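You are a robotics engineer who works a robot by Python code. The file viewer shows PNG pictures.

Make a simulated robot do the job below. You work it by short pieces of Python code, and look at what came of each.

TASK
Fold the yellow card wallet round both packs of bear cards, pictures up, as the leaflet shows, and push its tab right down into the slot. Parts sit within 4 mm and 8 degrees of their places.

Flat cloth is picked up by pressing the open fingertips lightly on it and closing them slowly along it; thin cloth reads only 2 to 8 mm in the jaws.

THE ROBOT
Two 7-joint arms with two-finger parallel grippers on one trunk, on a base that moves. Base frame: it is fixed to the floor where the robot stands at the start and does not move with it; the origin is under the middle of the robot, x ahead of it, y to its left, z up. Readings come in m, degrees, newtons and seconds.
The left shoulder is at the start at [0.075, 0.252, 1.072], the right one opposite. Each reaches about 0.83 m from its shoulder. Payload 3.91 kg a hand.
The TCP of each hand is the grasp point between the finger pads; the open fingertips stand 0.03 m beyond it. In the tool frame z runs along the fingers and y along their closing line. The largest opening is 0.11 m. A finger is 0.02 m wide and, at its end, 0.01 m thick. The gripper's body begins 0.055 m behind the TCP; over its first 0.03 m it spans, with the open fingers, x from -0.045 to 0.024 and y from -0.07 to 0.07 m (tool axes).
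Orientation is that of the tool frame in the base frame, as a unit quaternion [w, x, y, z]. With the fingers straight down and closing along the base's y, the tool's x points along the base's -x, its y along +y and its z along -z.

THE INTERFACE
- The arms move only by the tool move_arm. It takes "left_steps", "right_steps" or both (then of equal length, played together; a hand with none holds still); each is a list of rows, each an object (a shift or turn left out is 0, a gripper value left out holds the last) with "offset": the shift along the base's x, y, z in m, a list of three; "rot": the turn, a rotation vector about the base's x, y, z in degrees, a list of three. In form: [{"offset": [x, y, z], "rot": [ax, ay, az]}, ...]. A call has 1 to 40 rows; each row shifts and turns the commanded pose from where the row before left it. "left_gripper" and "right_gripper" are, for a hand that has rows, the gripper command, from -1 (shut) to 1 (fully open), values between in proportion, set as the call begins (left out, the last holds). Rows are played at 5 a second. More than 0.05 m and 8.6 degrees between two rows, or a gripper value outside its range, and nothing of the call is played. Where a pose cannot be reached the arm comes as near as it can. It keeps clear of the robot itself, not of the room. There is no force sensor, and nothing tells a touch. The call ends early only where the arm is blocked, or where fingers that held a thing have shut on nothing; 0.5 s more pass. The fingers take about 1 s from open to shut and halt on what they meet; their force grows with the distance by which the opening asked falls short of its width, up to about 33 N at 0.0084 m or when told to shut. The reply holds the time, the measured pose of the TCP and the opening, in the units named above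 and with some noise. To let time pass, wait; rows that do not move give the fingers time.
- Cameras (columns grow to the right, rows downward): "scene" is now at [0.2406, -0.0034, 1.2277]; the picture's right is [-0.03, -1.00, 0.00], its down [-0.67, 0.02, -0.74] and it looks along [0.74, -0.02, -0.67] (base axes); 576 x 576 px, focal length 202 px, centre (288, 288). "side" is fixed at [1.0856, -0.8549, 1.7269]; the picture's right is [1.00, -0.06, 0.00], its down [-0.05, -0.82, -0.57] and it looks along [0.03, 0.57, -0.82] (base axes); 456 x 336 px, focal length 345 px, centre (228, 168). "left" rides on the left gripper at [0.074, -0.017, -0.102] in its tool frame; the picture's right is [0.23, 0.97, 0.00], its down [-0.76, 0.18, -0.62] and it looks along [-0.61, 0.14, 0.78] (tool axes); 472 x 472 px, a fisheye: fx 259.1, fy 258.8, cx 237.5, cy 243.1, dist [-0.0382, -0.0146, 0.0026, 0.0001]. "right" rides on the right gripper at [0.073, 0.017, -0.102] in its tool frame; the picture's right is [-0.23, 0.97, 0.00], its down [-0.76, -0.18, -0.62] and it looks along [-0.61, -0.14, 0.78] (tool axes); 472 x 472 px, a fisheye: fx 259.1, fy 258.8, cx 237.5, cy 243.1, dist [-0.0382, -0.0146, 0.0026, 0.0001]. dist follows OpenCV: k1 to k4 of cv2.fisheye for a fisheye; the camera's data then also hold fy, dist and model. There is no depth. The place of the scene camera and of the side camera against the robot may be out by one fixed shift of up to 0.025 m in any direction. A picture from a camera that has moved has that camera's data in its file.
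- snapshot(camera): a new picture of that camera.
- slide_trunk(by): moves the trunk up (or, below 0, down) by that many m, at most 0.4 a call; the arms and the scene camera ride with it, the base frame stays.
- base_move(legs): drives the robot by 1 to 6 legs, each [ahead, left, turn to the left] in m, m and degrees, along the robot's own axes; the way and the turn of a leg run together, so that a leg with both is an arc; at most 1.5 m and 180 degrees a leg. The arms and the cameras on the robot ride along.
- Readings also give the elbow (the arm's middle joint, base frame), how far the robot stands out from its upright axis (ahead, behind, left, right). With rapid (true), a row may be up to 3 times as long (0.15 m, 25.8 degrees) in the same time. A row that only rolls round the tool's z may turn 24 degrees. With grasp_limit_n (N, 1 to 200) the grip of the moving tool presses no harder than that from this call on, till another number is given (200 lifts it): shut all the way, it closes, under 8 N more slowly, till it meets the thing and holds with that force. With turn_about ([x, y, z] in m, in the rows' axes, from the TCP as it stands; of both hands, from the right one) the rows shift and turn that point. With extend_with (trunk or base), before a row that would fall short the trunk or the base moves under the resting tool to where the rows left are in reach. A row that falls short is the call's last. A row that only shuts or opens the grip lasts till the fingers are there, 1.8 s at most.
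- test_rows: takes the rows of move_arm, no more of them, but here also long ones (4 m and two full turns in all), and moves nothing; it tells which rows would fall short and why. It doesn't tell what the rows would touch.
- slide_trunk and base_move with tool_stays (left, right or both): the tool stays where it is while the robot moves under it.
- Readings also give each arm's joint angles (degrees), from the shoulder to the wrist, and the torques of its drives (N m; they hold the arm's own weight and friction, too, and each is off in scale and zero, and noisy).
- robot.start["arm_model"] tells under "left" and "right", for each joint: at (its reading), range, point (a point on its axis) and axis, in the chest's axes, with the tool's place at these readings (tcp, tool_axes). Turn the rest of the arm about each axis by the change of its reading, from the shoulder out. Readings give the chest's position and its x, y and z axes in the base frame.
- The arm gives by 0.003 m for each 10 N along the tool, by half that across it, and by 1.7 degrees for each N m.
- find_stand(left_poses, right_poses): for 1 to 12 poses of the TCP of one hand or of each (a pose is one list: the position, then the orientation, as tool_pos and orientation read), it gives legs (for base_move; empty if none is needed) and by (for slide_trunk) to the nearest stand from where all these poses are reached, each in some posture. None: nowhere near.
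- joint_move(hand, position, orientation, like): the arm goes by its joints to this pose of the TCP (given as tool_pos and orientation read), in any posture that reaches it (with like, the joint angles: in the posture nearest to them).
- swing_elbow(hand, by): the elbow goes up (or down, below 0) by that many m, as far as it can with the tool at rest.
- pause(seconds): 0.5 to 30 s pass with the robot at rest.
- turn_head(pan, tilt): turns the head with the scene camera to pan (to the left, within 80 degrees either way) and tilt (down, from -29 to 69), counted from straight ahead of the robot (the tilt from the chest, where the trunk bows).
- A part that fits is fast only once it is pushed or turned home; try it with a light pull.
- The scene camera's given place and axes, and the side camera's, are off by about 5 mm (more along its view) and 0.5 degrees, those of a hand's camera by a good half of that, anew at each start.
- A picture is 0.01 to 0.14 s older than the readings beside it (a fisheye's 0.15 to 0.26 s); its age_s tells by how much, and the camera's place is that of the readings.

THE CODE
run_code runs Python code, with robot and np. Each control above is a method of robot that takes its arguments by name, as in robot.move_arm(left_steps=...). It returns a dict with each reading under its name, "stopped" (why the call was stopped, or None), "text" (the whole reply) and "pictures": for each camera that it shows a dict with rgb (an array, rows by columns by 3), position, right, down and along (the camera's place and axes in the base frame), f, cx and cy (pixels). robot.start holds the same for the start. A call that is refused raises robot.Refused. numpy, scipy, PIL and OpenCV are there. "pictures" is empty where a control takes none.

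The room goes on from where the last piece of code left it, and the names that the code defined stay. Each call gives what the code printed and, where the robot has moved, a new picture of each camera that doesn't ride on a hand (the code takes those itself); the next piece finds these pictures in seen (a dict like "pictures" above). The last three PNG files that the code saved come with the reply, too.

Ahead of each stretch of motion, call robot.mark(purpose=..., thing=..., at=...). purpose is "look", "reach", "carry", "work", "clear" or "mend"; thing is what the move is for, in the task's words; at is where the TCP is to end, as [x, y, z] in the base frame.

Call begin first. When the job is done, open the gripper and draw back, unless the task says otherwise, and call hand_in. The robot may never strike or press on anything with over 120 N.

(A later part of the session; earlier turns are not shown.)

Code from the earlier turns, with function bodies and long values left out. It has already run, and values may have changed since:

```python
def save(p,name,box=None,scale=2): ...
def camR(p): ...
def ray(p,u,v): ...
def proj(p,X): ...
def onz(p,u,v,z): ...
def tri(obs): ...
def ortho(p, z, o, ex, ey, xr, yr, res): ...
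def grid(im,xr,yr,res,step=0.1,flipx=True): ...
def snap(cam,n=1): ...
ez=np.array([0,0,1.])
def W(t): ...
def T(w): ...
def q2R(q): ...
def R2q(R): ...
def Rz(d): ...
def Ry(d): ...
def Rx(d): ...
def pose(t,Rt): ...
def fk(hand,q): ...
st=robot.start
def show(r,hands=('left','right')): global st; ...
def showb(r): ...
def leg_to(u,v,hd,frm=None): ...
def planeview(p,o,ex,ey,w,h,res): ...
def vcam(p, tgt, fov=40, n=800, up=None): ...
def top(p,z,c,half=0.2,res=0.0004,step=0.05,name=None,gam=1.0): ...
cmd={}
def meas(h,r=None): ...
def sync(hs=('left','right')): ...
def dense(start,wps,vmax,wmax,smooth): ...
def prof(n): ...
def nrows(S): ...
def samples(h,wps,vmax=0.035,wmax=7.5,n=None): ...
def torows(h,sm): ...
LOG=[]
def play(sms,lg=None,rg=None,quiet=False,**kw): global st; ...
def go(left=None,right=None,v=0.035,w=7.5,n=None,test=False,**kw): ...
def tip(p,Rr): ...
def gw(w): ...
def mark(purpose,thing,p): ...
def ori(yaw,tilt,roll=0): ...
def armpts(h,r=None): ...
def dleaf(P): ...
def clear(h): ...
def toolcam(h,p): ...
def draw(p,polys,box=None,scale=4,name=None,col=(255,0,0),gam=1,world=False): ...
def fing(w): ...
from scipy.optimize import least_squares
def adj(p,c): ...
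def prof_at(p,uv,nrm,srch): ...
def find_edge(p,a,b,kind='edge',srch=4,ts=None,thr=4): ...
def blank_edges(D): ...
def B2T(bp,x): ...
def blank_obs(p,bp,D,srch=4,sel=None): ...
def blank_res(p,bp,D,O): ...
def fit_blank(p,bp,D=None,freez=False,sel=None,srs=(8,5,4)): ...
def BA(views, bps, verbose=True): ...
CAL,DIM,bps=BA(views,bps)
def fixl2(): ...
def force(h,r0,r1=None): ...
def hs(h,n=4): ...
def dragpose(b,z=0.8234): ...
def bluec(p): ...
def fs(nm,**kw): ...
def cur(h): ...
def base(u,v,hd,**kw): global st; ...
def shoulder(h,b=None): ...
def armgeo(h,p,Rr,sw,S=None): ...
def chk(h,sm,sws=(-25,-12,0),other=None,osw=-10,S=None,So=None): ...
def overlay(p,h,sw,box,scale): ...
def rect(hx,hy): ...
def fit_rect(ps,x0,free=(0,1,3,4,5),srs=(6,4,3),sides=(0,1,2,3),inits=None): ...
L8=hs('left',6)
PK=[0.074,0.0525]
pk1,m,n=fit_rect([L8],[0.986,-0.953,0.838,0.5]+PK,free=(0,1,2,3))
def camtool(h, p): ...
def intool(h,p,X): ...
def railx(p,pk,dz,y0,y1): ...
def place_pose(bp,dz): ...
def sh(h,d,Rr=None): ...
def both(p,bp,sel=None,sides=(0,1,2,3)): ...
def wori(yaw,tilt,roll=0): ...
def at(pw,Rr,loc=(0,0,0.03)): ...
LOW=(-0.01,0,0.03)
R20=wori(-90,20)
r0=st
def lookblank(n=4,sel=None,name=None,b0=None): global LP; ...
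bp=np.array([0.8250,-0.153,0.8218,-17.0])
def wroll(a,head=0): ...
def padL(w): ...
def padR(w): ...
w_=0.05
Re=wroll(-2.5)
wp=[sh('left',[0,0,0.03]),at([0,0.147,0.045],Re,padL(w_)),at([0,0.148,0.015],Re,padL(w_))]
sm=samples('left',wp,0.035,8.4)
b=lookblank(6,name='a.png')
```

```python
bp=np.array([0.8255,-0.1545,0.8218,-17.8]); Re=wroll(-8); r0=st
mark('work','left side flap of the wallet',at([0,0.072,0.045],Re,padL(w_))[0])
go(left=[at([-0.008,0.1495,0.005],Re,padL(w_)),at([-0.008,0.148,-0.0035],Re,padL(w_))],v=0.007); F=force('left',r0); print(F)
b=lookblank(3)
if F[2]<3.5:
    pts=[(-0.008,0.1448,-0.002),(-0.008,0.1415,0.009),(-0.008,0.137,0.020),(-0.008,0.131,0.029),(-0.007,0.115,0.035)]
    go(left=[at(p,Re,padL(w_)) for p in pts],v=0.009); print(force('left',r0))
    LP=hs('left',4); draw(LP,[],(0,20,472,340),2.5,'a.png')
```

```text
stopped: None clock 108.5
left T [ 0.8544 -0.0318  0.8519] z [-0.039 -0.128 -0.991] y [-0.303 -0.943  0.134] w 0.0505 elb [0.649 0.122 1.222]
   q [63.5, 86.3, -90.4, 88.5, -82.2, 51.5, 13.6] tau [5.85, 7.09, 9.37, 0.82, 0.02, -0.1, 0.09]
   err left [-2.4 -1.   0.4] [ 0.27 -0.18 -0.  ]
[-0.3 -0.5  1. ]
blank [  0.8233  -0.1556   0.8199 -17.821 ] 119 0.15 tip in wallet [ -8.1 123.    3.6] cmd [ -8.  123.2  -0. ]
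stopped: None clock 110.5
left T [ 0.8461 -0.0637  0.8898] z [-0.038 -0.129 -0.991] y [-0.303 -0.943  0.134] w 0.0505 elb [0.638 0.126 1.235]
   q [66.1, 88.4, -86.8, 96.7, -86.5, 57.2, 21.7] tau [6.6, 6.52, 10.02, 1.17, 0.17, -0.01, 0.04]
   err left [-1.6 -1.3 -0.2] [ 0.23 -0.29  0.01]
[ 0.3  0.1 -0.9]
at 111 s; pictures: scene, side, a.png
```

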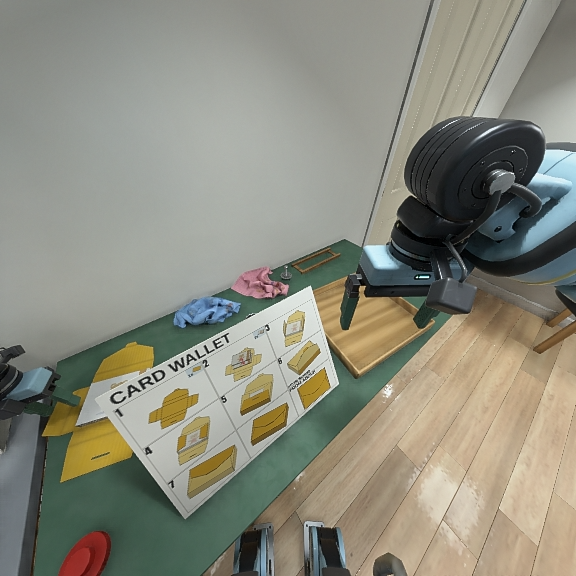

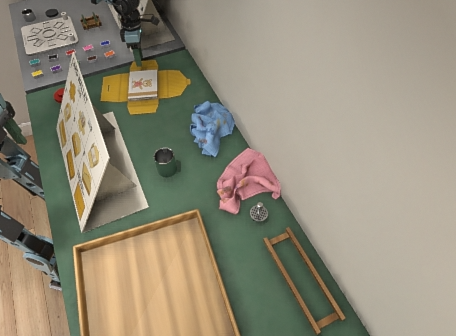

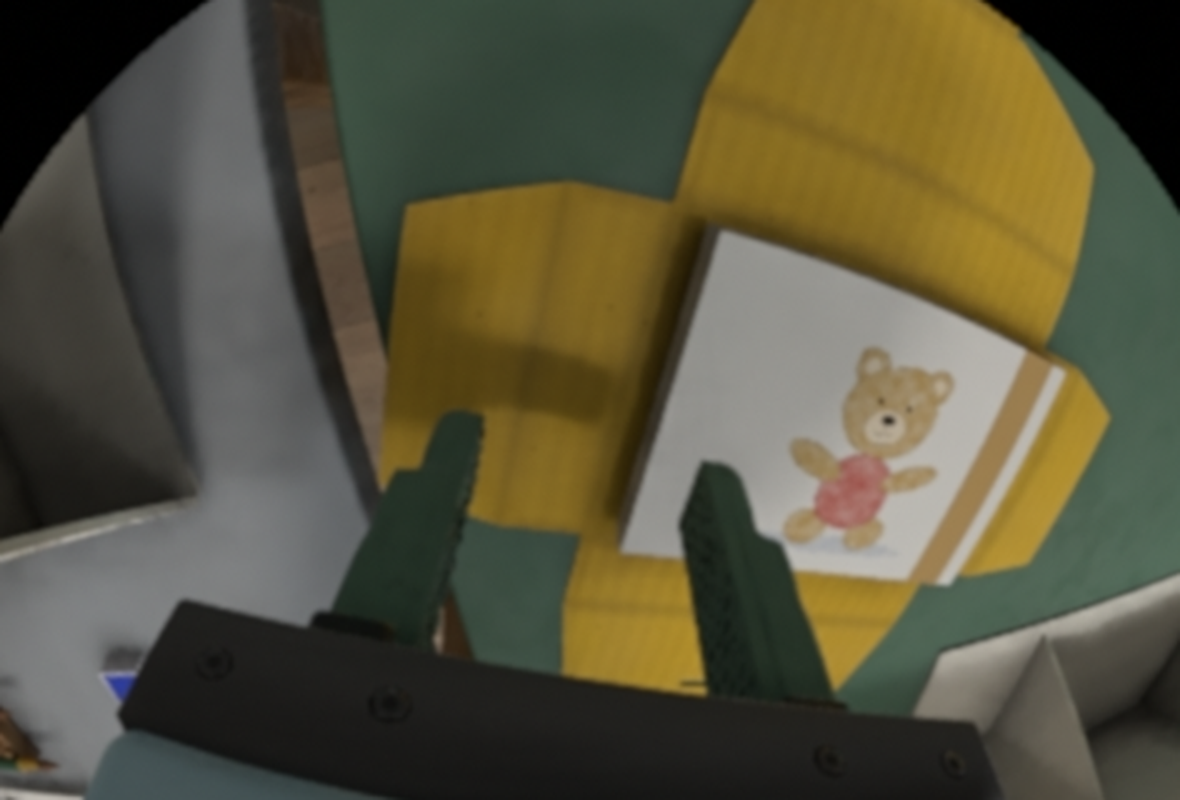

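```python
ANG=dict(L1=0,L2=0,R1=0,R2=0,F1=0,F2=0,B1=0,B2=0,B3=0)
TAB=0.0135
def wing(k,A):
    g=type('o',(),DIM)
    d={'L':[0,1,0],'R':[0,-1,0],'F':[-1,0,0],'B':[1,0,0]}[k]; d=np.array(d,float); s=np.cross(ez,d)
    r0_,w1={'L':(g.by,g.sw),'R':(g.by,g.sw),'F':(g.bx,g.fw),'B':(g.bx,g.bw)}[k]
    a1=np.radians(A[k+'1']); a2=a1+np.radians(A[k+'2']); e1=d*np.cos(a1)+ez*np.sin(a1); e2=d*np.cos(a2)+ez*np.sin(a2)
    p0=d*r0_; p1=p0+w1*e1; hw=g.sx if k in'LR' else g.by; E={}
    E['c1']=(p0-s*hw,p0+s*hw); E['c2']=(p1-s*hw,p1+s*hw)
    for sg,n in((1,'p'),(-1,'m')):
        E['w'+n]=(p0+sg*s*hw,p1+sg*s*hw)
        if k=='B':
            c=p1+g.l1*e2+sg*s*g.ly1; E['f'+n]=(p1+sg*s*hw,c); E['g'+n]=(c,p1+g.l2*e2+sg*s*g.ly2)
        else:
            ln,ht=(g.sf,g.sxt) if k in'LR' else(g.ff,g.fyt); E['f'+n]=(p1+sg*s*hw,p1+ln*e2+sg*s*ht)
    if k=='B':
        a3=a2+np.radians(A['B3']); e3=d*np.cos(a3)+ez*np.sin(a3); p2=p1+g.l2*e2; E['c3']=(p2-s*0.015,p2+s*0.015); E['tip']=(p2+TAB*e3-s*0.012,p2+TAB*e3+s*0.012)
    else: E['tip']=(p1+ln*e2-s*ht,p1+ln*e2+s*ht)
    return {k+'_'+n:v for n,v in E.items()}
def model(A):
    M={}
    for k in'LRFB': M.update(wing(k,A))
    return M
def drawm(p,b,A,box=(0,20,472,340),scale=2.5,name='a.png',gam=0.8,only=None):
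    return draw(p,[B2T(b,np.array(v)) for n,v in model(A).items() if only is None or n[0] in only],box,scale,name,gam=gam)
def fitm(p,b,A,freeA=(),freeb=(0,1,2,3),edges=None,srs=(10,6,4),kinds={}):
    b=np.array(b,float); A=dict(A); freeb=list(freeb); freeA=list(freeA)
    for sr in srs:
        O=[]
        for n,(e0,e1) in model(A).items():
            if edges is not None and not edges(n): continue
            for t,uv,nr in find_edge(p,W(B2T(b,e0)),W(B2T(b,e1)),kinds.get(n,'line' if '_c' in n else 'yel'),sr): O.append((n,t,uv,nr))
        UV=np.array([o[2] for o in O]);NR=np.array([o[3] for o in O])
        def un(x):
            bb=b.copy(); bb[freeb]=x[:len(freeb)]; AA=dict(A); AA.update(zip(freeA,x[len(freeb):])); return bb,AA
        def f(x):
            bb,AA=un(x); M=model(AA); X=np.array([M[n][0]+t*(M[n][1]-M[n][0]) for n,t,_,_ in O]); return ((proj(p,W(B2T(bb,X)))-UV)*NR).sum(1)
        s=least_squares(f,np.r_[b[freeb],[A[k] for k in freeA]],loss='cauchy',f_scale=sr/6,x_scale=np.r_[np.array([.001,.001,.001,.5])[freeb],np.full(len(freeA),2.)]); b,A=un(s.x)
    print('fit',b,{k:round(float(A[k]),1) for k in freeA},len(O),round(float(np.median(np.abs(s.fun))),2)); return b,A
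print(DIM)
b1,A=fitm(LP,b,ANG,['L1','L2']); b1,A=fitm(LP,b,ANG,['L1'])
o,Rt=camtool('left',LP); print('cam tool - cmd',(o-cmd['left'][0])*1000)
both(LP,b1,sides=(0,1,2));
```

```text
{'bx': np.float64(0.056942836754808886), 'by': np.float64(0.07726890094225052), 'sw': np.float64(0.027965291263112677), 'sf': np.float64(0.04038244879573135), 'sx': np.float64(0.05561738795091496), 'sxt': np.float64(0.04382684838830246), 'fw': np.float64(0.030271923034364955), 'ff': np.float64(0.06636832626988284), 'fyt': np.float64(0.06628786271266125), 'slot': np.float64(0.04226633824419653), 'bw': np.float64(0.03321413597849279), 'l1': np.float64(0.04598536847142938), 'ly1': np.float64(0.06925025359469637), 'l2': np.float64(0.07919590022307216), 'ly2': 0.016}
fit [  0.8227  -0.1565   0.8213 -17.9237] {'L1': -0.8, 'L2': 1.6} 166 0.16
fit [  0.8227  -0.1565   0.8213 -17.9192] {'L1': -0.5} 165 0.17
cam tool - cmd [-1.5202 -0.6646  1.4656]
blank [  0.8227  -0.1565   0.8213 -17.932 ] 166 0.16 pack [   0.822    -0.1621    0.8348 -107.9493] 0.07 rel [ 1.1 -5.5 13.5] -0.02
at 111 s; pictures: none, as the robot has not moved
```

```python
b1,k=both(LP,b1)
print(fit_rect([LP],k,free=(0,1,3,4,5)))
draw(LP,[B2T(b1,np.array(v)) for n,v in model(ANG).items()]+[B2T(k,[e[0],e[1]]) for e in rect(*PK)],(140,40,460,310),4,'a.png',gam=0.7);
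im=planeview(LP,W(B2T(k,[-0.074,0.065,0.01])),W(Rz(k[3])@[0,-1,0]),-ez,0.13,0.04,0.000125)
save((255*(im/255.)**0.5).astype(np.uint8),'b.png',None,1)
```

```text
blank [  0.8227  -0.1565   0.8213 -17.932 ] 166 0.16 pack [   0.8216   -0.1629    0.8343 -107.957 ] 0.11 rel [ 0.9 -6.4 13. ] -0.03
(array([   0.8216,   -0.1627,    0.8343, -107.9573,    0.0739,    0.0526]), np.float64(0.06223236185212521), 53)
at 111 s; pictures: a.png, b.png
```

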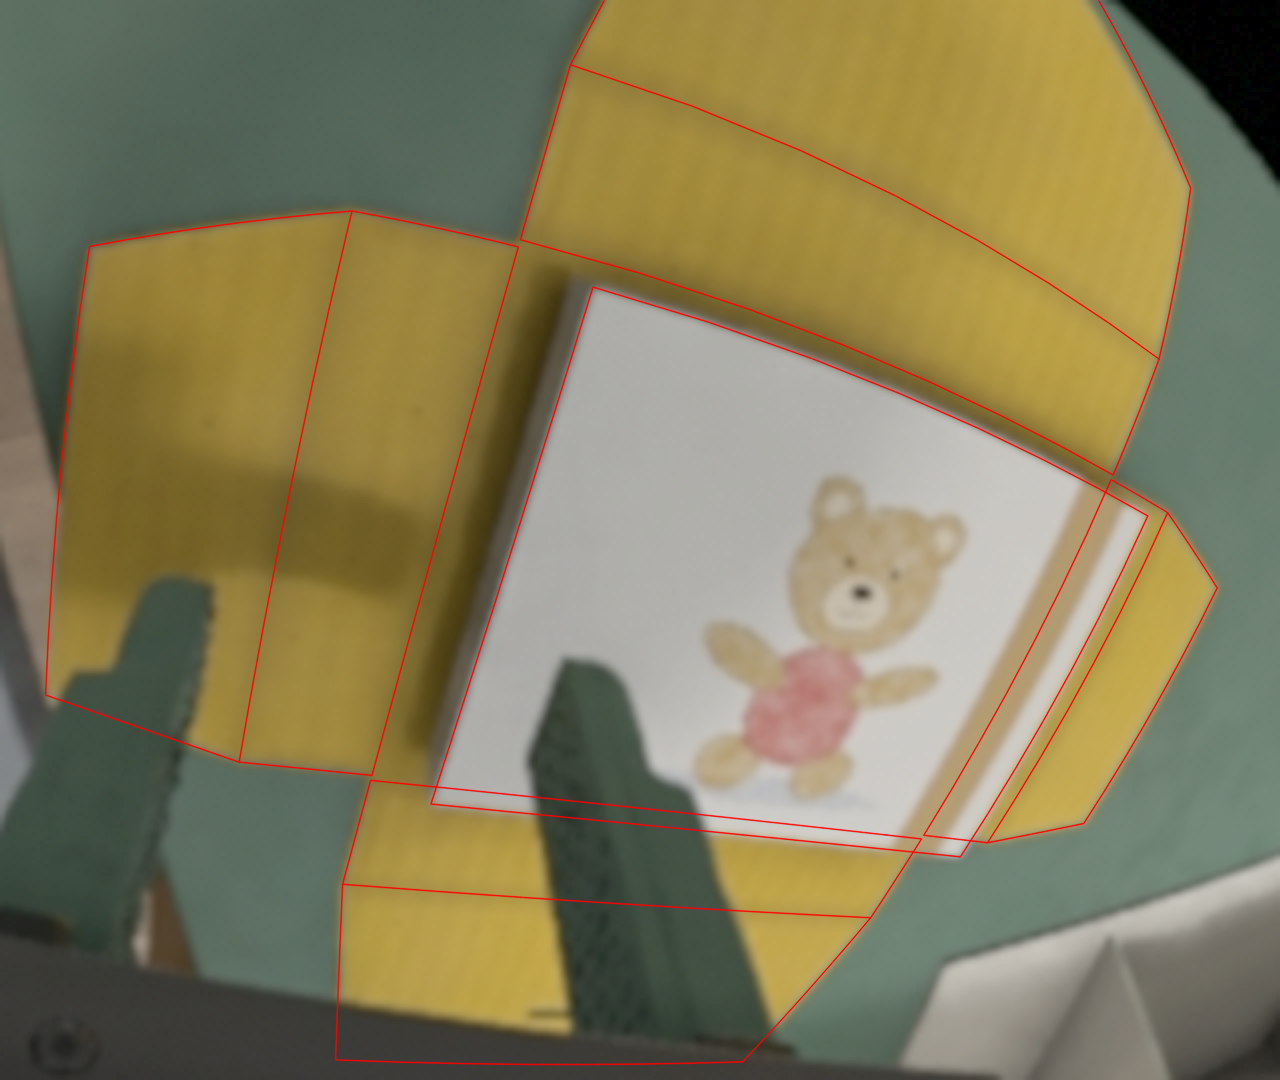

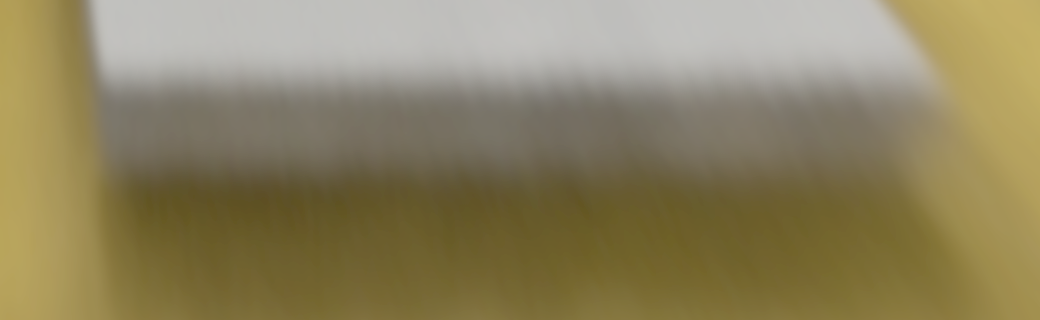

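```python
bp=np.array([0.8235,-0.156,0.8218,-17.9]); w_=0.04; Re=wroll(2.5)
wp=[at([0,-0.125,0.03],Re,padR(w_)),at([0,-0.135,0.018],Re,padR(w_)),at([0,-0.134,0.005],Re,padR(w_))]
chk('left',samples('left',wp),sws=(0,15))
mark('mend','both packs of bear cards',wp[-1][0])
go(left=wp,v=0.03,lg=gw(w_)); r0=st
def look(n=4,freeA=(),edges=None,name=None,srs=(10,6,4),kinds={},freeb=(0,1,2,3),scale=2.2,upd=True):
    global LP,b,ANG
    LP=hs('left',n); bb,A=fitm(LP,b,ANG,freeA,freeb,edges,srs,kinds); o,Rt=camtool('left',LP)
    print('   tip in wallet',((o+0.03*Rt[:,2]-bb[:3])@Rz(bb[3])*1000).round(1),'cmd',((cur('left')-bp[:3])@Rz(bp[3])*1000).round(1),'cam-cmd',((o-cmd['left'][0])*1000).round(1))
    if name: drawm(LP,bb,A,scale=scale,name=name)
    if upd: b,ANG=bb,A
def packrel(sides=(0,1,2,3),y0=0,x0=0.001):
    k,m2,n2=fit_rect([LP],np.r_[B2T(b,[x0,y0,0.013]),b[3]-90,PK],free=(0,1,2,3),sides=sides,srs=(6,4,3))
    print('   pack rel',((k[:3]-b[:3])@Rz(b[3])*1000).round(1),round(k[3]+90-b[3],2),round(m2,2)); return k
b=b1.copy()
go(left=[at([0,-0.134,-0.0018],Re,padR(w_))],v=0.005); print(force('left',r0))
look(name='a.png'); k=packrel(y0=-0.006)
```

```text
sw 0 leaf 0.071 (row 7 pt 20) other arm 0.380 (row 7) ext 0.466
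sw 15 leaf 0.074 (row 8 pt 20) other arm 0.380 (row 7) ext 0.466
stopped: None clock 113.0
left T [ 0.7886 -0.2642  0.858 ] z [ 0.016  0.045 -0.999] y [-0.304 -0.952 -0.048] w 0.0405 elb [0.715 0.004 1.158]
   q [69.1, 61.3, -87.9, 105.3, -112.4, 73.2, 64.4] tau [11.57, 3.87, 10.39, 3.05, 0.06, -0.02, 0.0]
   err left [0.6 1.6 0.4] [ 0.21 -0.17  0.2 ]
stopped: None clock 113.7
left T [ 0.7873 -0.2653  0.8522] z [ 0.012  0.04  -0.999] y [-0.302 -0.952 -0.042] w 0.04 elb [0.713 0.006 1.157]
   q [68.5, 60.9, -87.9, 104.7, -112.7, 72.4, 64.4] tau [9.56, 3.01, 9.36, 2.61, 0.05, -0.26, -0.05]
   err left [-0.7  0.5  1.4] [-0.08  0.06  0.31]
[-0.3  1.   5.6]
fit [  0.8247  -0.156    0.8193 -18.0219] {} 86 0.13
   tip in wallet [  -1.7 -114.     4. ] cmd [   0.  -114.    -0.9] cam-cmd [-0.7  0.6  2.4]
   pack rel [ 0.2 -5.1 13.5] 0.32 0.08
at 114 s; pictures: scene, side, a.png
```

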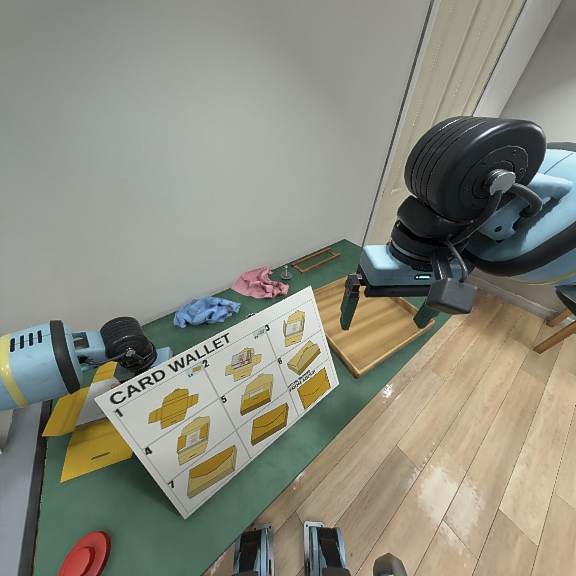

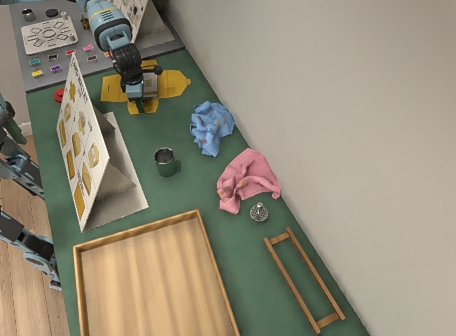

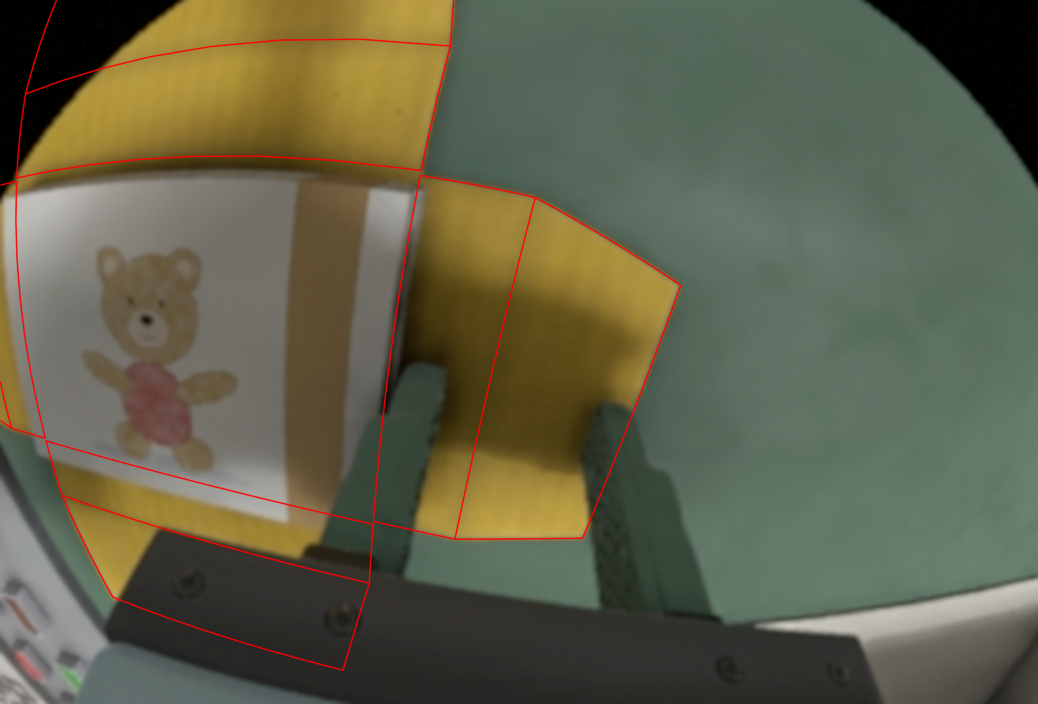

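```python
w_=0.0503
go(left=[at([0,-0.134,-0.0018],Re,padR(w_))],n=2,lg=gw(w_)); print(force('left',r0))
look(name='a.png'); k=packrel(y0=-0.001)
```

```text
stopped: None clock 114.4
left T [ 0.7881 -0.2631  0.8527] z [ 0.015  0.035 -0.999] y [-0.306 -0.951 -0.038] w 0.0507 elb [0.717 0.008 1.156]
   q [68.3, 61.5, -87.8, 104.8, -112.6, 71.8, 63.9] tau [9.06, 4.37, 8.09, 2.0, -0.1, 0.63, -0.03]
   err left [-1.5 -2.2  1.6] [-0.37 -0.08  0.08]
[-0.1 -2.8  5.3]
fit [  0.825   -0.1552   0.8202 -18.0263] {} 93 0.08
   tip in wallet [  -1.6 -110.8    3.6] cmd [   0.  -108.9   -0.7] cam-cmd [-0.9 -0.2  2.7]
   pack rel [ 0.6  0.9 13.5] -0.06 0.16
at 114 s; pictures: scene, side, a.png
```

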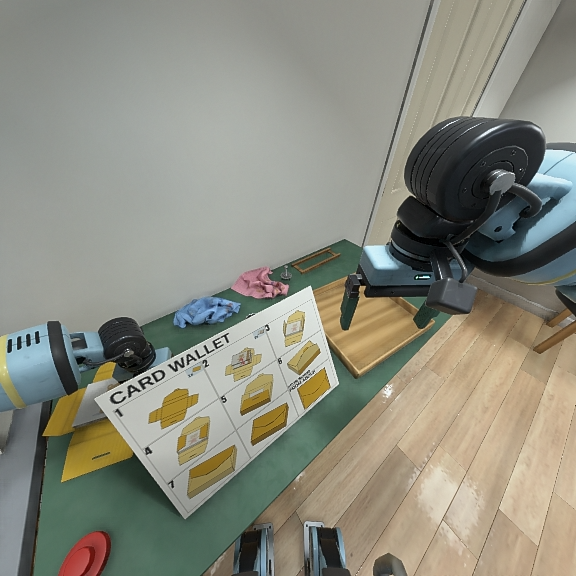

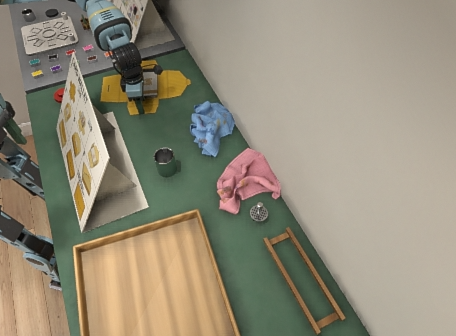

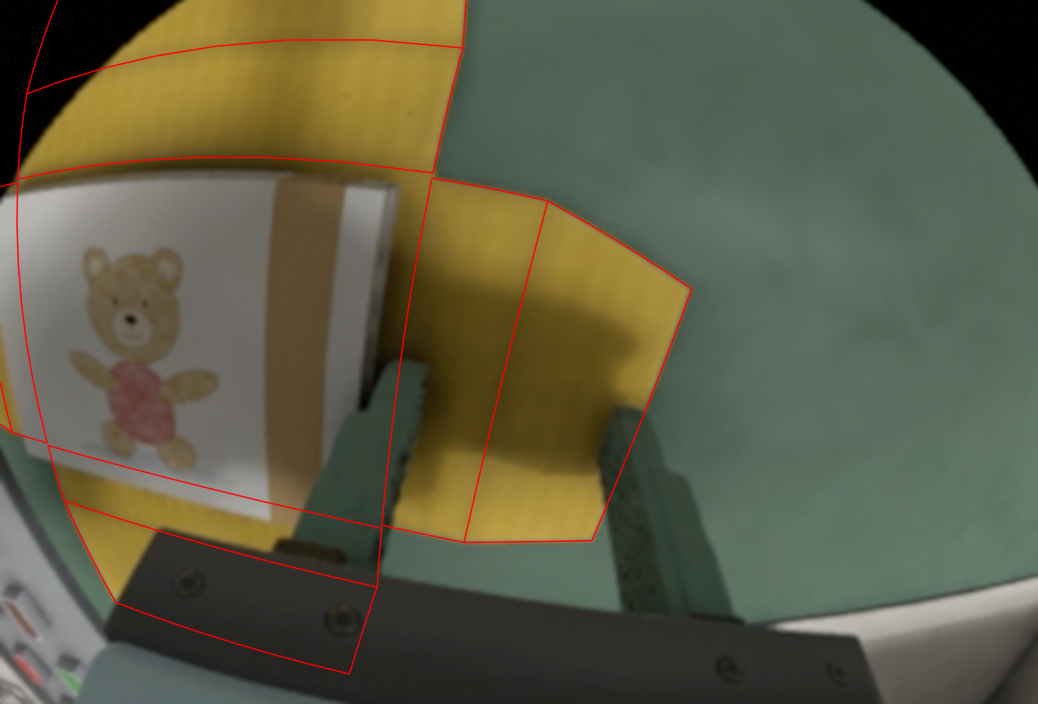

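```python
bp=np.array([0.8250,-0.1556,0.8218,-18.0]); Re=wroll(3.0)
mark('work','right side flap of the wallet',at([0,-0.072,0.045],Re,padR(w_))[0])
def pl(pts,Rr,loc,**kw): return play({'left':[at(p,Rr,loc) for p in pts]},**kw)
pl([(0,-0.1365,0.003),(0,-0.143,0.005),(0,-0.149,0.003),(0,-0.149,-0.001),(0,-0.148,-0.0023),(0,-0.145,-0.0023),(0,-0.1425,-0.0023)],Re,padR(w_)); print(force('left',r0))
look(freeA=['R1'],name='a.png'); k=packrel()
```

```text
stopped: None clock 116.0
left T [ 0.7867 -0.2704  0.8514] z [ 0.017  0.047 -0.999] y [-0.304 -0.951 -0.05 ] w 0.0504 elb [ 0.719 -0.002  1.153]
   q [68.4, 59.8, -87.6, 104.2, -113.0, 73.1, 64.8] tau [9.82, 4.65, 8.84, 2.65, -0.3, 0.68, 0.12]
   err left [-1.5 -1.7  0.6] [-0.16 -0.05  0.3 ]
[-0.4 -2.9  2.7]
fit [  0.8242  -0.1556   0.821  -18.228 ] {'R1': -0.2} 88 0.13
   tip in wallet [  -0.7 -120.9    2. ] cmd [  -0.  -117.4   -1. ] cam-cmd [-2.9 -2.8  2.2]
   pack rel [ 0.2 -0.3 13.4] 0.13 0.09
at 116 s; pictures: scene, side, a.png
```

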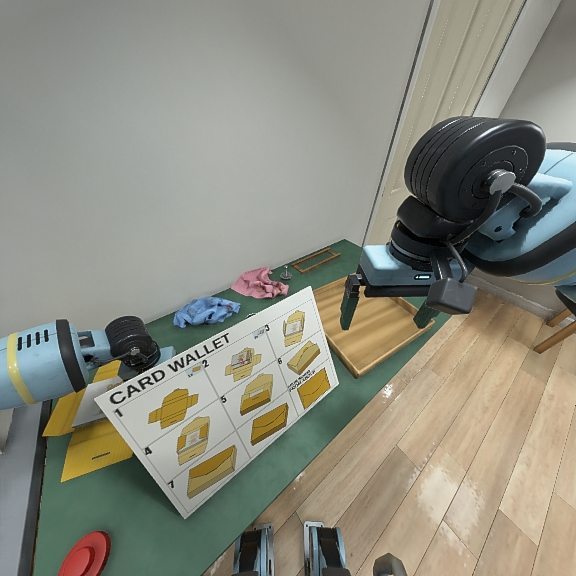

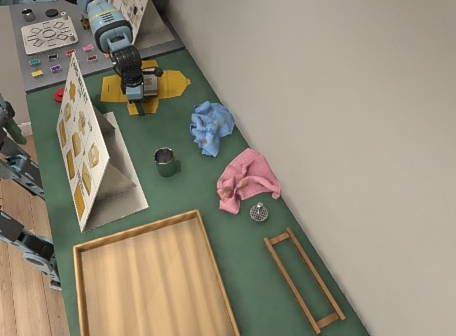

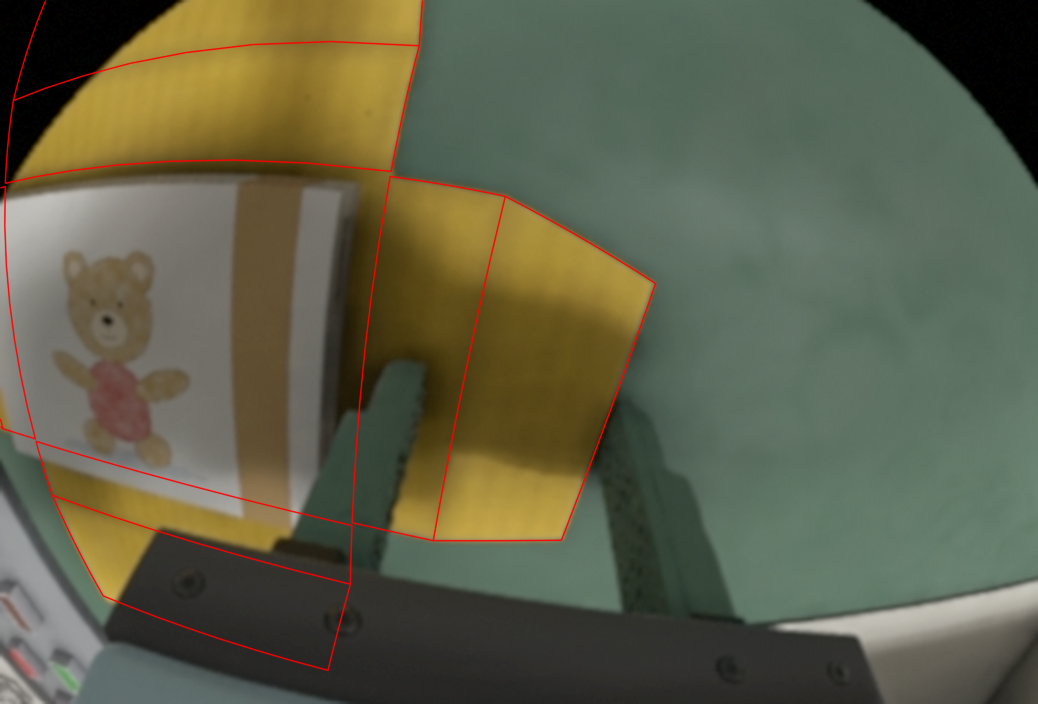

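```python
pl([(0,-0.140,-0.0018),(0,-0.138,0.001),(0,-0.1362,0.006),(0,-0.134,0.012),(0,-0.131,0.019),(0,-0.1265,0.026)],Re,padR(w_)); print(force('left',r0))
LP=hs('left',4); draw(LP,[],(0,20,472,340),2.2,'a.png')
```

```text
stopped: None clock 117.7
left T [ 0.7916 -0.2538  0.8794] z [ 0.014  0.05  -0.999] y [-0.304 -0.951 -0.052] w 0.0501 elb [0.717 0.019 1.167]
   q [70.1, 63.9, -86.1, 107.5, -110.9, 75.4, 63.2] tau [11.2, 3.0, 10.39, 2.47, -0.01, 0.17, 0.07]
   err left [-1.5 -0.3  0.3] [0.03 0.13 0.3 ]
[-0.3 -0.4  0.9]
at 118 s; pictures: scene, side, a.png
```

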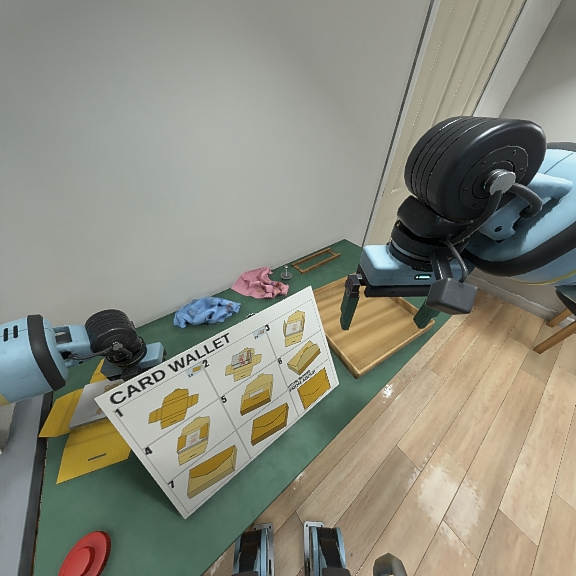

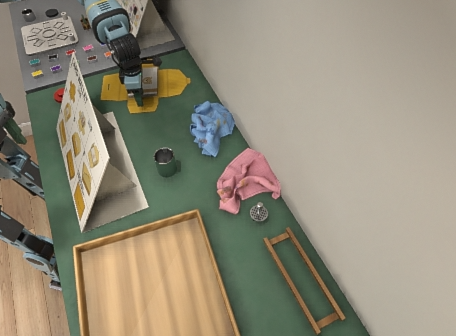

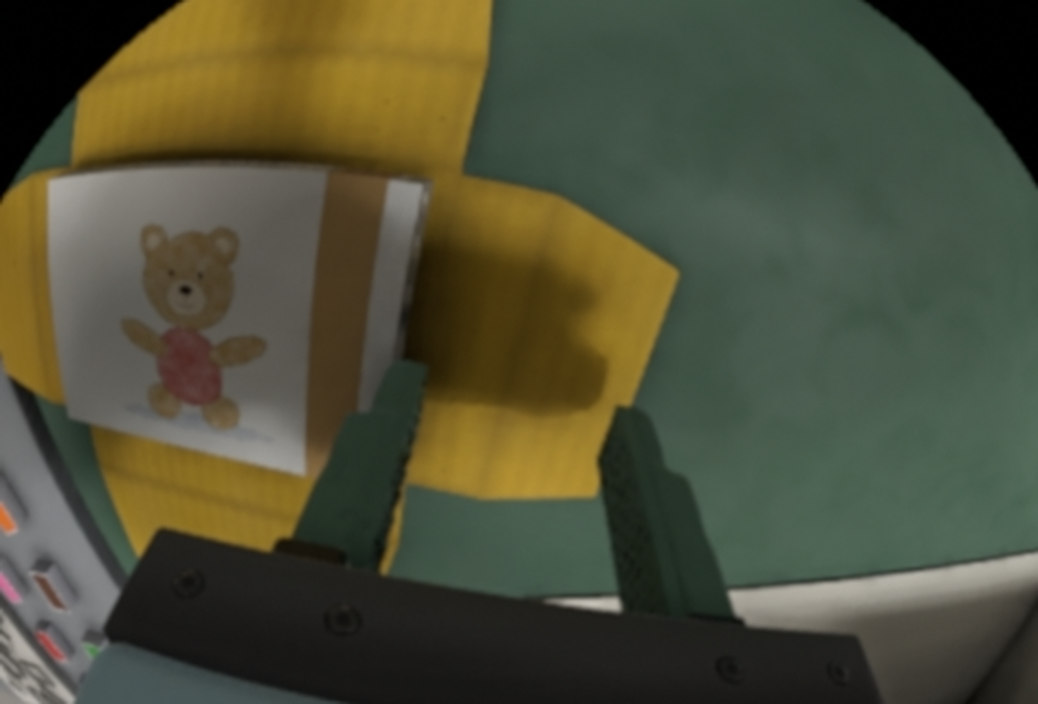

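```python
b[:2]+=[0.002,0.007]
look(freeA=['R1','R2'],srs=(14,8,5,4),upd=False); look(freeA=['R1'],name='a.png',srs=(14,8,5,4)); k=packrel(); print('shift',(b[:3]-bp[:3])@Rz(bp[3]))
```

```text
fit [  0.8262  -0.1502   0.8199 -18.1638] {'R1': -1.2, 'R2': 0.6} 119 0.2
   tip in wallet [  -0.2 -108.    28.6] cmd [  -0.  -101.4   27.3] cam-cmd [-1.4 -0.7 -0.6]
fit [  0.8262  -0.1502   0.82   -18.1623] {'R1': -0.9} 120 0.21
   tip in wallet [  -0.3 -108.    28.5] cmd [  -0.  -101.4   27.3] cam-cmd [-1.4 -0.7 -0.6]
   pack rel [ 0.7  4.1 12.6] 0.0 0.19
shift [-0.0006  0.0055 -0.0018]
at 118 s; pictures: a.png
```

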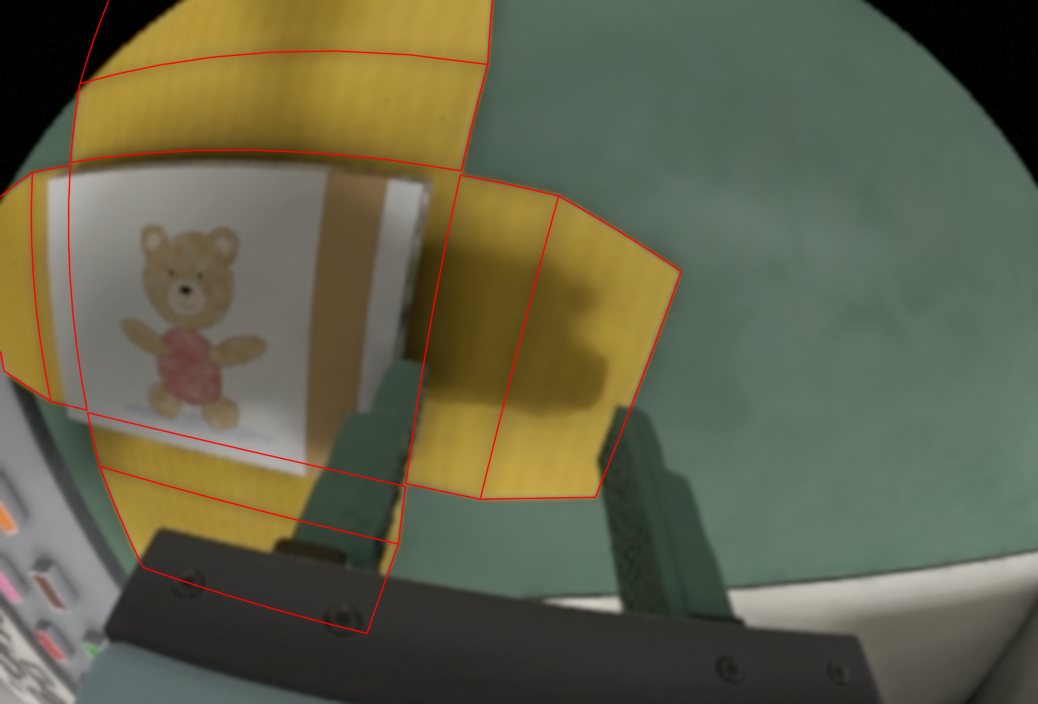

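```python
def edgepos(p,pk,a,c,axis,sr=4):
    e=find_edge(p,W(B2T(pk,a)),W(B2T(pk,c)),'edge',sr,ts=np.linspace(0,1,9)); z=B2T(pk,a)[2]
    return np.median([((T(onz(p,*uv,z))-pk[:3])@Rz(pk[3]))[axis] for t,uv,nr in e]) if e else np.nan
a9=fit_rect([L8],pk1,free=(0,1,2,3))[0]
BAND=[edgepos(L8,a9,[x,-0.04],[x,0.04],0) for x in(0.0475,0.065)]; print(BAND)
def packrel(y0=0,x0=0.001,p=None,bb=None):
    p=LP if p is None else p; bb=b if bb is None else bb; z=0.0133
    ys=[edgepos(p,bb,[-0.03,y0-x,z],[0.045,y0-x,z],1,7)+x for x in BAND]
    xs=[edgepos(p,bb,[x0+s*0.0525,-0.03,z],[x0+s*0.0525,0.04,z],0,5)-s*0.0525 for s in(1,-1)]
    print('   pack Y',np.round(np.array(ys)*1000,1),'X',np.round(np.array(xs)*1000,1))
packrel(0.003)
S4=snap('scene',5); D4=snap('side',5)
save(np.hstack([vcam(S4,[0.84,-0.03,0.83],14,700)['rgb'],vcam(LP,[0.85,-0.02,0.82],30,700)['rgb']]),'a.png',None,1)
save(vcam(D4,[0.85,-0.02,0.84],10,700)['rgb'],'b.png',None,1)
```

```text
[np.float64(0.04694526517606831), np.float64(0.06458508275766402)]
   pack Y [4.  4.1] X [1. 1.]
at 118 s; pictures: a.png, b.png
```

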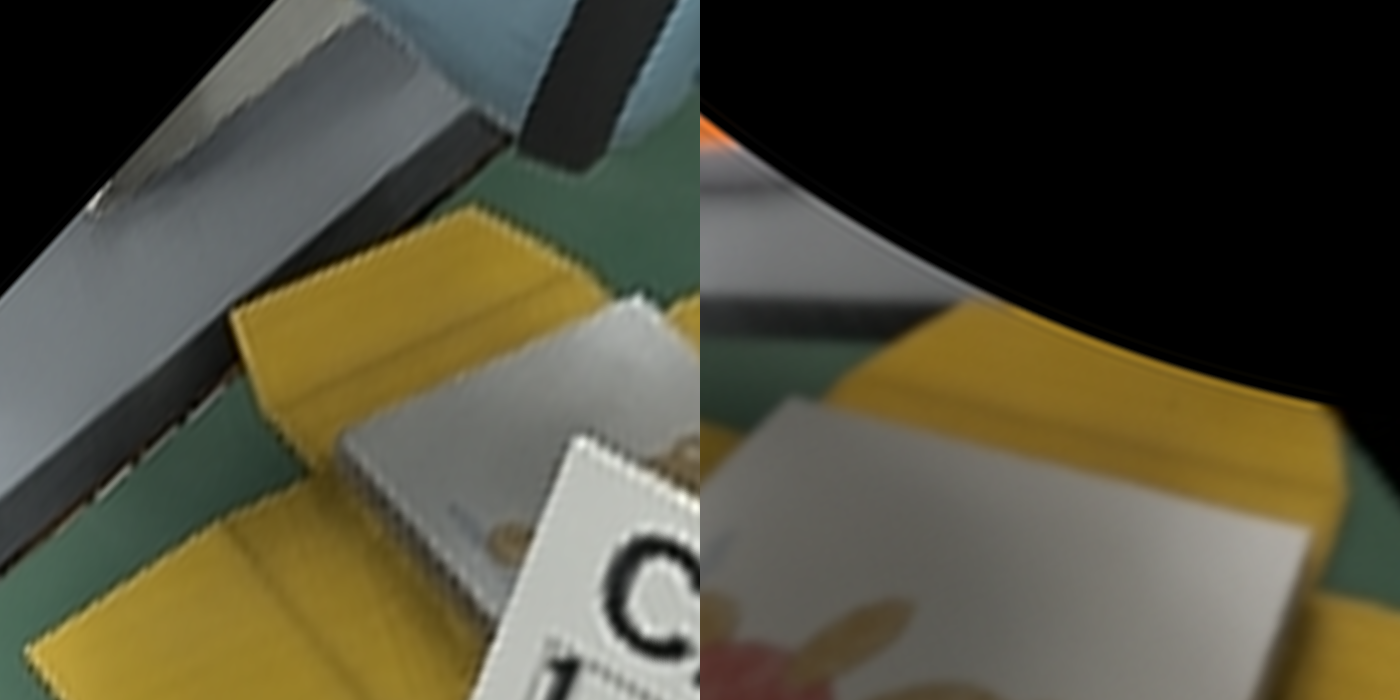

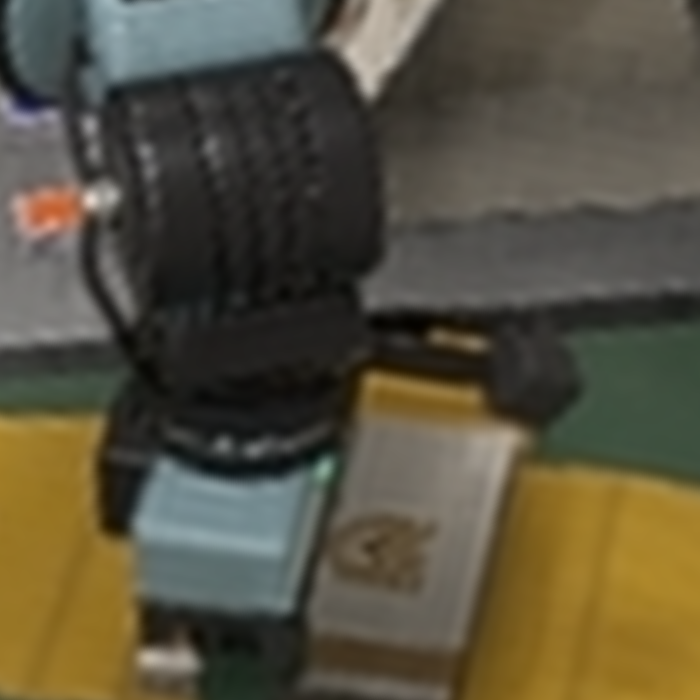

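```python
bp=np.array([0.8275,-0.1495,0.8218,-18.15]); Re=wroll(-9)
mark('reach','left side flap of the wallet',at([0,0.147,-0.004],Re,padL(w_))[0])
go(left=[at([0.003,0.144,0.026],Re,padL(w_)),at([0.003,0.1485,0.018],Re,padL(w_)),at([0.003,0.1478,0.004],Re,padL(w_))],v=0.032); r0=st
look(); packrel(0.003)
def camloc(loc):
    o,Rt=camtool('left',LP); X=o+Rt@(np.array(loc)+[0,0,0.003]); return X,((X-b[:3])@Rz(b[3])*1000).round(1)
for l in [(0.01,-w_/2,0.03),(-0.01,-w_/2,0.03),(-0.01,-w_/2-0.01,0.03)]: print(*camloc(l))
top(LP,b[2],[0.87,-0.03],0.05,0.00015,name='b.png',gam=0.8,step=0.01);
```

```text
stopped: None clock 120.2
left T [ 0.8687 -0.0304  0.8589] z [-0.053 -0.148 -0.988] y [-0.303 -0.94   0.157] w 0.0501 elb [0.649 0.114 1.218]
   q [59.0, 85.3, -83.6, 84.8, -79.3, 54.4, 9.5] tau [7.0, 8.2, 9.55, 0.93, 0.09, -0.04, 0.07]
   err left [-1.4 -1.3 -0.5] [0.03 0.29 0.21]
fit [  0.8258  -0.1515   0.8208 -17.9774] {} 136 0.17
   tip in wallet [  3.8 123.5  10.4] cmd [  3.  123.    7.9] cam-cmd [-1.1 -1.7  1.4]
   pack Y [ 3.1 -6.4] X [1.1 1.2]
[ 0.8845 -0.0152  0.8242] [ 13.8 147.8   3.4]
[ 0.8655 -0.009   0.8242] [ -6.2 147.8   3.5]
[0.8685 0.0004 0.8227] [ -6.2 157.7   1.9]
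at 120 s; pictures: scene, side, b.png
```

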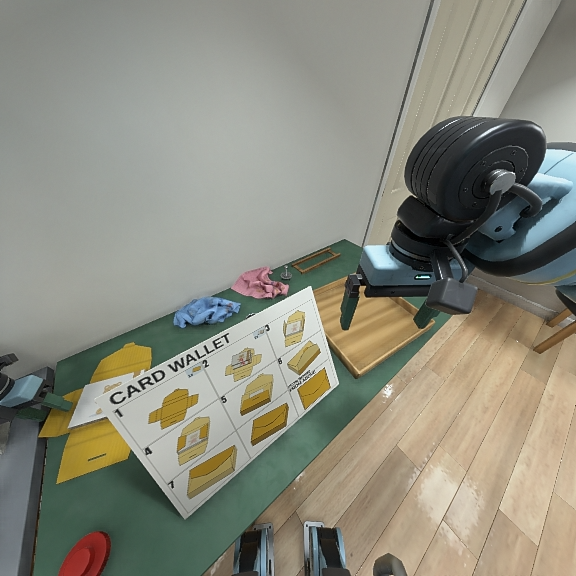

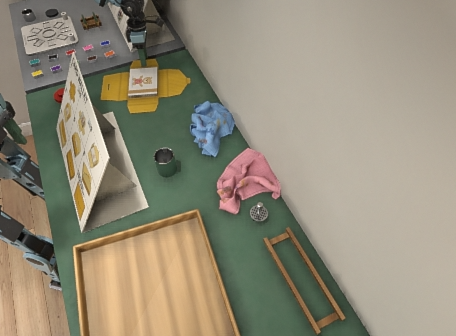

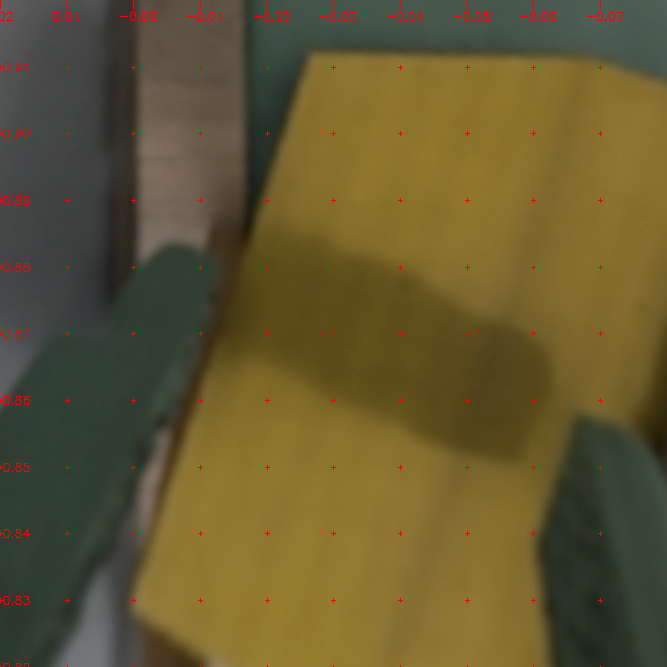

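```python
mark('work','left side flap of the wallet',at([0,0.072,0.045],Re,padL(w_))[0])
x_=-0.0035
pl([(x_,0.147,0.001),(x_,0.1469,-0.004),(x_,0.146,-0.0055),(x_,0.144,-0.0052)],Re,padL(w_)); print(force('left',r0))
look(); print(camloc(padL(w_)))
pl([(x_,0.1432,-0.003),(x_,0.1415,0.0),(x_,0.1395,0.004),(x_,0.137,0.010),(x_,0.1335,0.017)],Re,padL(w_)); print(force('left',r0))
LP=hs('left',4); draw(LP,[],(0,20,472,340),2.2,'a.png');
```

```text
stopped: None clock 121.3
left T [ 0.8606 -0.0314  0.8495] z [-0.052 -0.149 -0.988] y [-0.306 -0.939  0.158] w 0.0501 elb [0.651 0.115 1.213]
   q [57.9, 85.3, -84.2, 85.8, -79.7, 52.4, 10.2] tau [6.61, 8.46, 9.65, 1.13, 0.13, 0.03, 0.08]
   err left [-2.2 -0.7 -0.7] [-0.01  0.18  0.1 ]
[ 0.5 -0.1 -0.4]
fit [  0.8235  -0.1505   0.8218 -18.0458] {} 123 0.21
   tip in wallet [ -2.7 121.7  -0.1] cmd [ -3.5 119.2  -1.3] cam-cmd [-2.6  1.3  1.1]
(array([ 0.8662, -0.0107,  0.8148]), array([ -2.7, 146.1,  -7. ]))
stopped: None clock 122.7
left T [ 0.8585 -0.0425  0.8714] z [-0.051 -0.147 -0.988] y [-0.306 -0.939  0.156] w 0.0501 elb [0.648 0.121 1.226]
   q [59.4, 87.1, -82.5, 89.9, -81.6, 55.2, 13.7] tau [6.64, 8.03, 9.97, 1.06, 0.2, -0.02, 0.01]
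   err left [-1.  -1.8 -1. ] [0.1  0.14 0.1 ]
[ 0.3  0.3 -0.4]
at 123 s; pictures: scene, side, a.png
```

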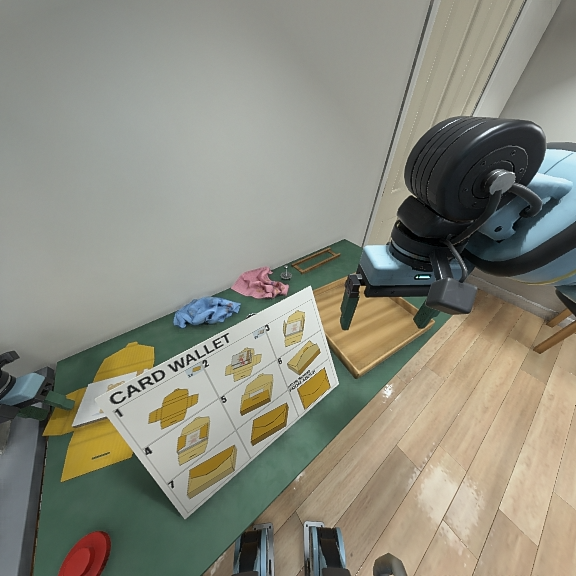

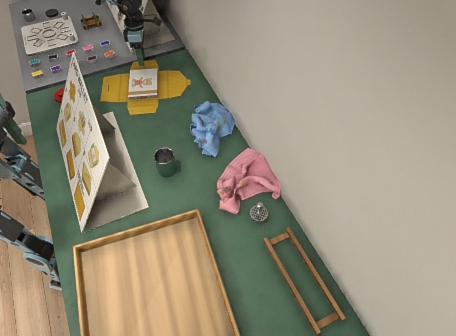

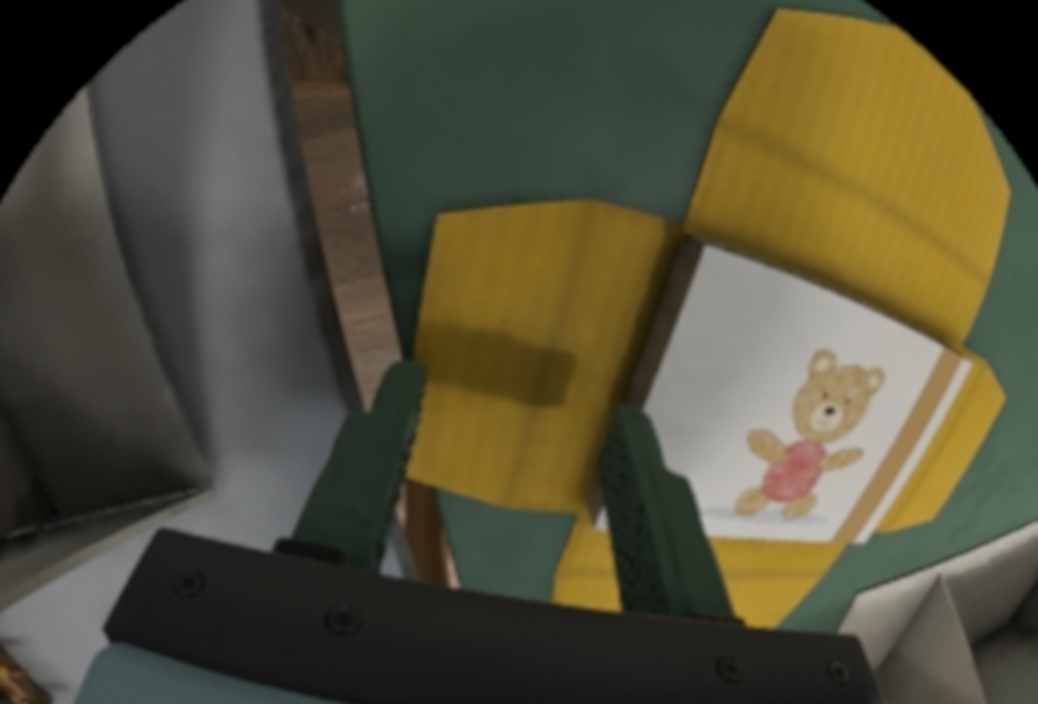

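```python
b_=b.copy(); b[:2]+=[0,-0.004]
look(freeA=['L1'],srs=(14,8,5,4),name='a.png'); print(camloc(padL(w_))); both(LP,b);
print('shift',(b[:3]-b_[:3])@Rz(bp[3]))
for q in LOG[-3:]: print(q['left_joint torques'])
```

```text
fit [  0.823   -0.1579   0.8212 -18.215 ] {'L1': 0.3} 156 0.16
   tip in wallet [ -2.3 117.   22.2] cmd [ -3.5 108.7  20.9] cam-cmd [-0.6 -0.9  0.6]
(array([ 0.8649, -0.0228,  0.8364]), array([ -2.4, 141.4,  15.3]))
blank [  0.8229  -0.1579   0.821  -18.2101] 156 0.13 pack [   0.8246   -0.1562    0.834  -108.5048] 0.12 rel [ 1.   2.2 13. ] -0.29
shift [ 0.0018 -0.0072 -0.0006]
[7.0, 8.2, 9.55, 0.93, 0.09, -0.04, 0.07]
[6.61, 8.46, 9.65, 1.13, 0.13, 0.03, 0.08]
[6.64, 8.03, 9.97, 1.06, 0.2, -0.02, 0.01]
at 123 s; pictures: a.png
```

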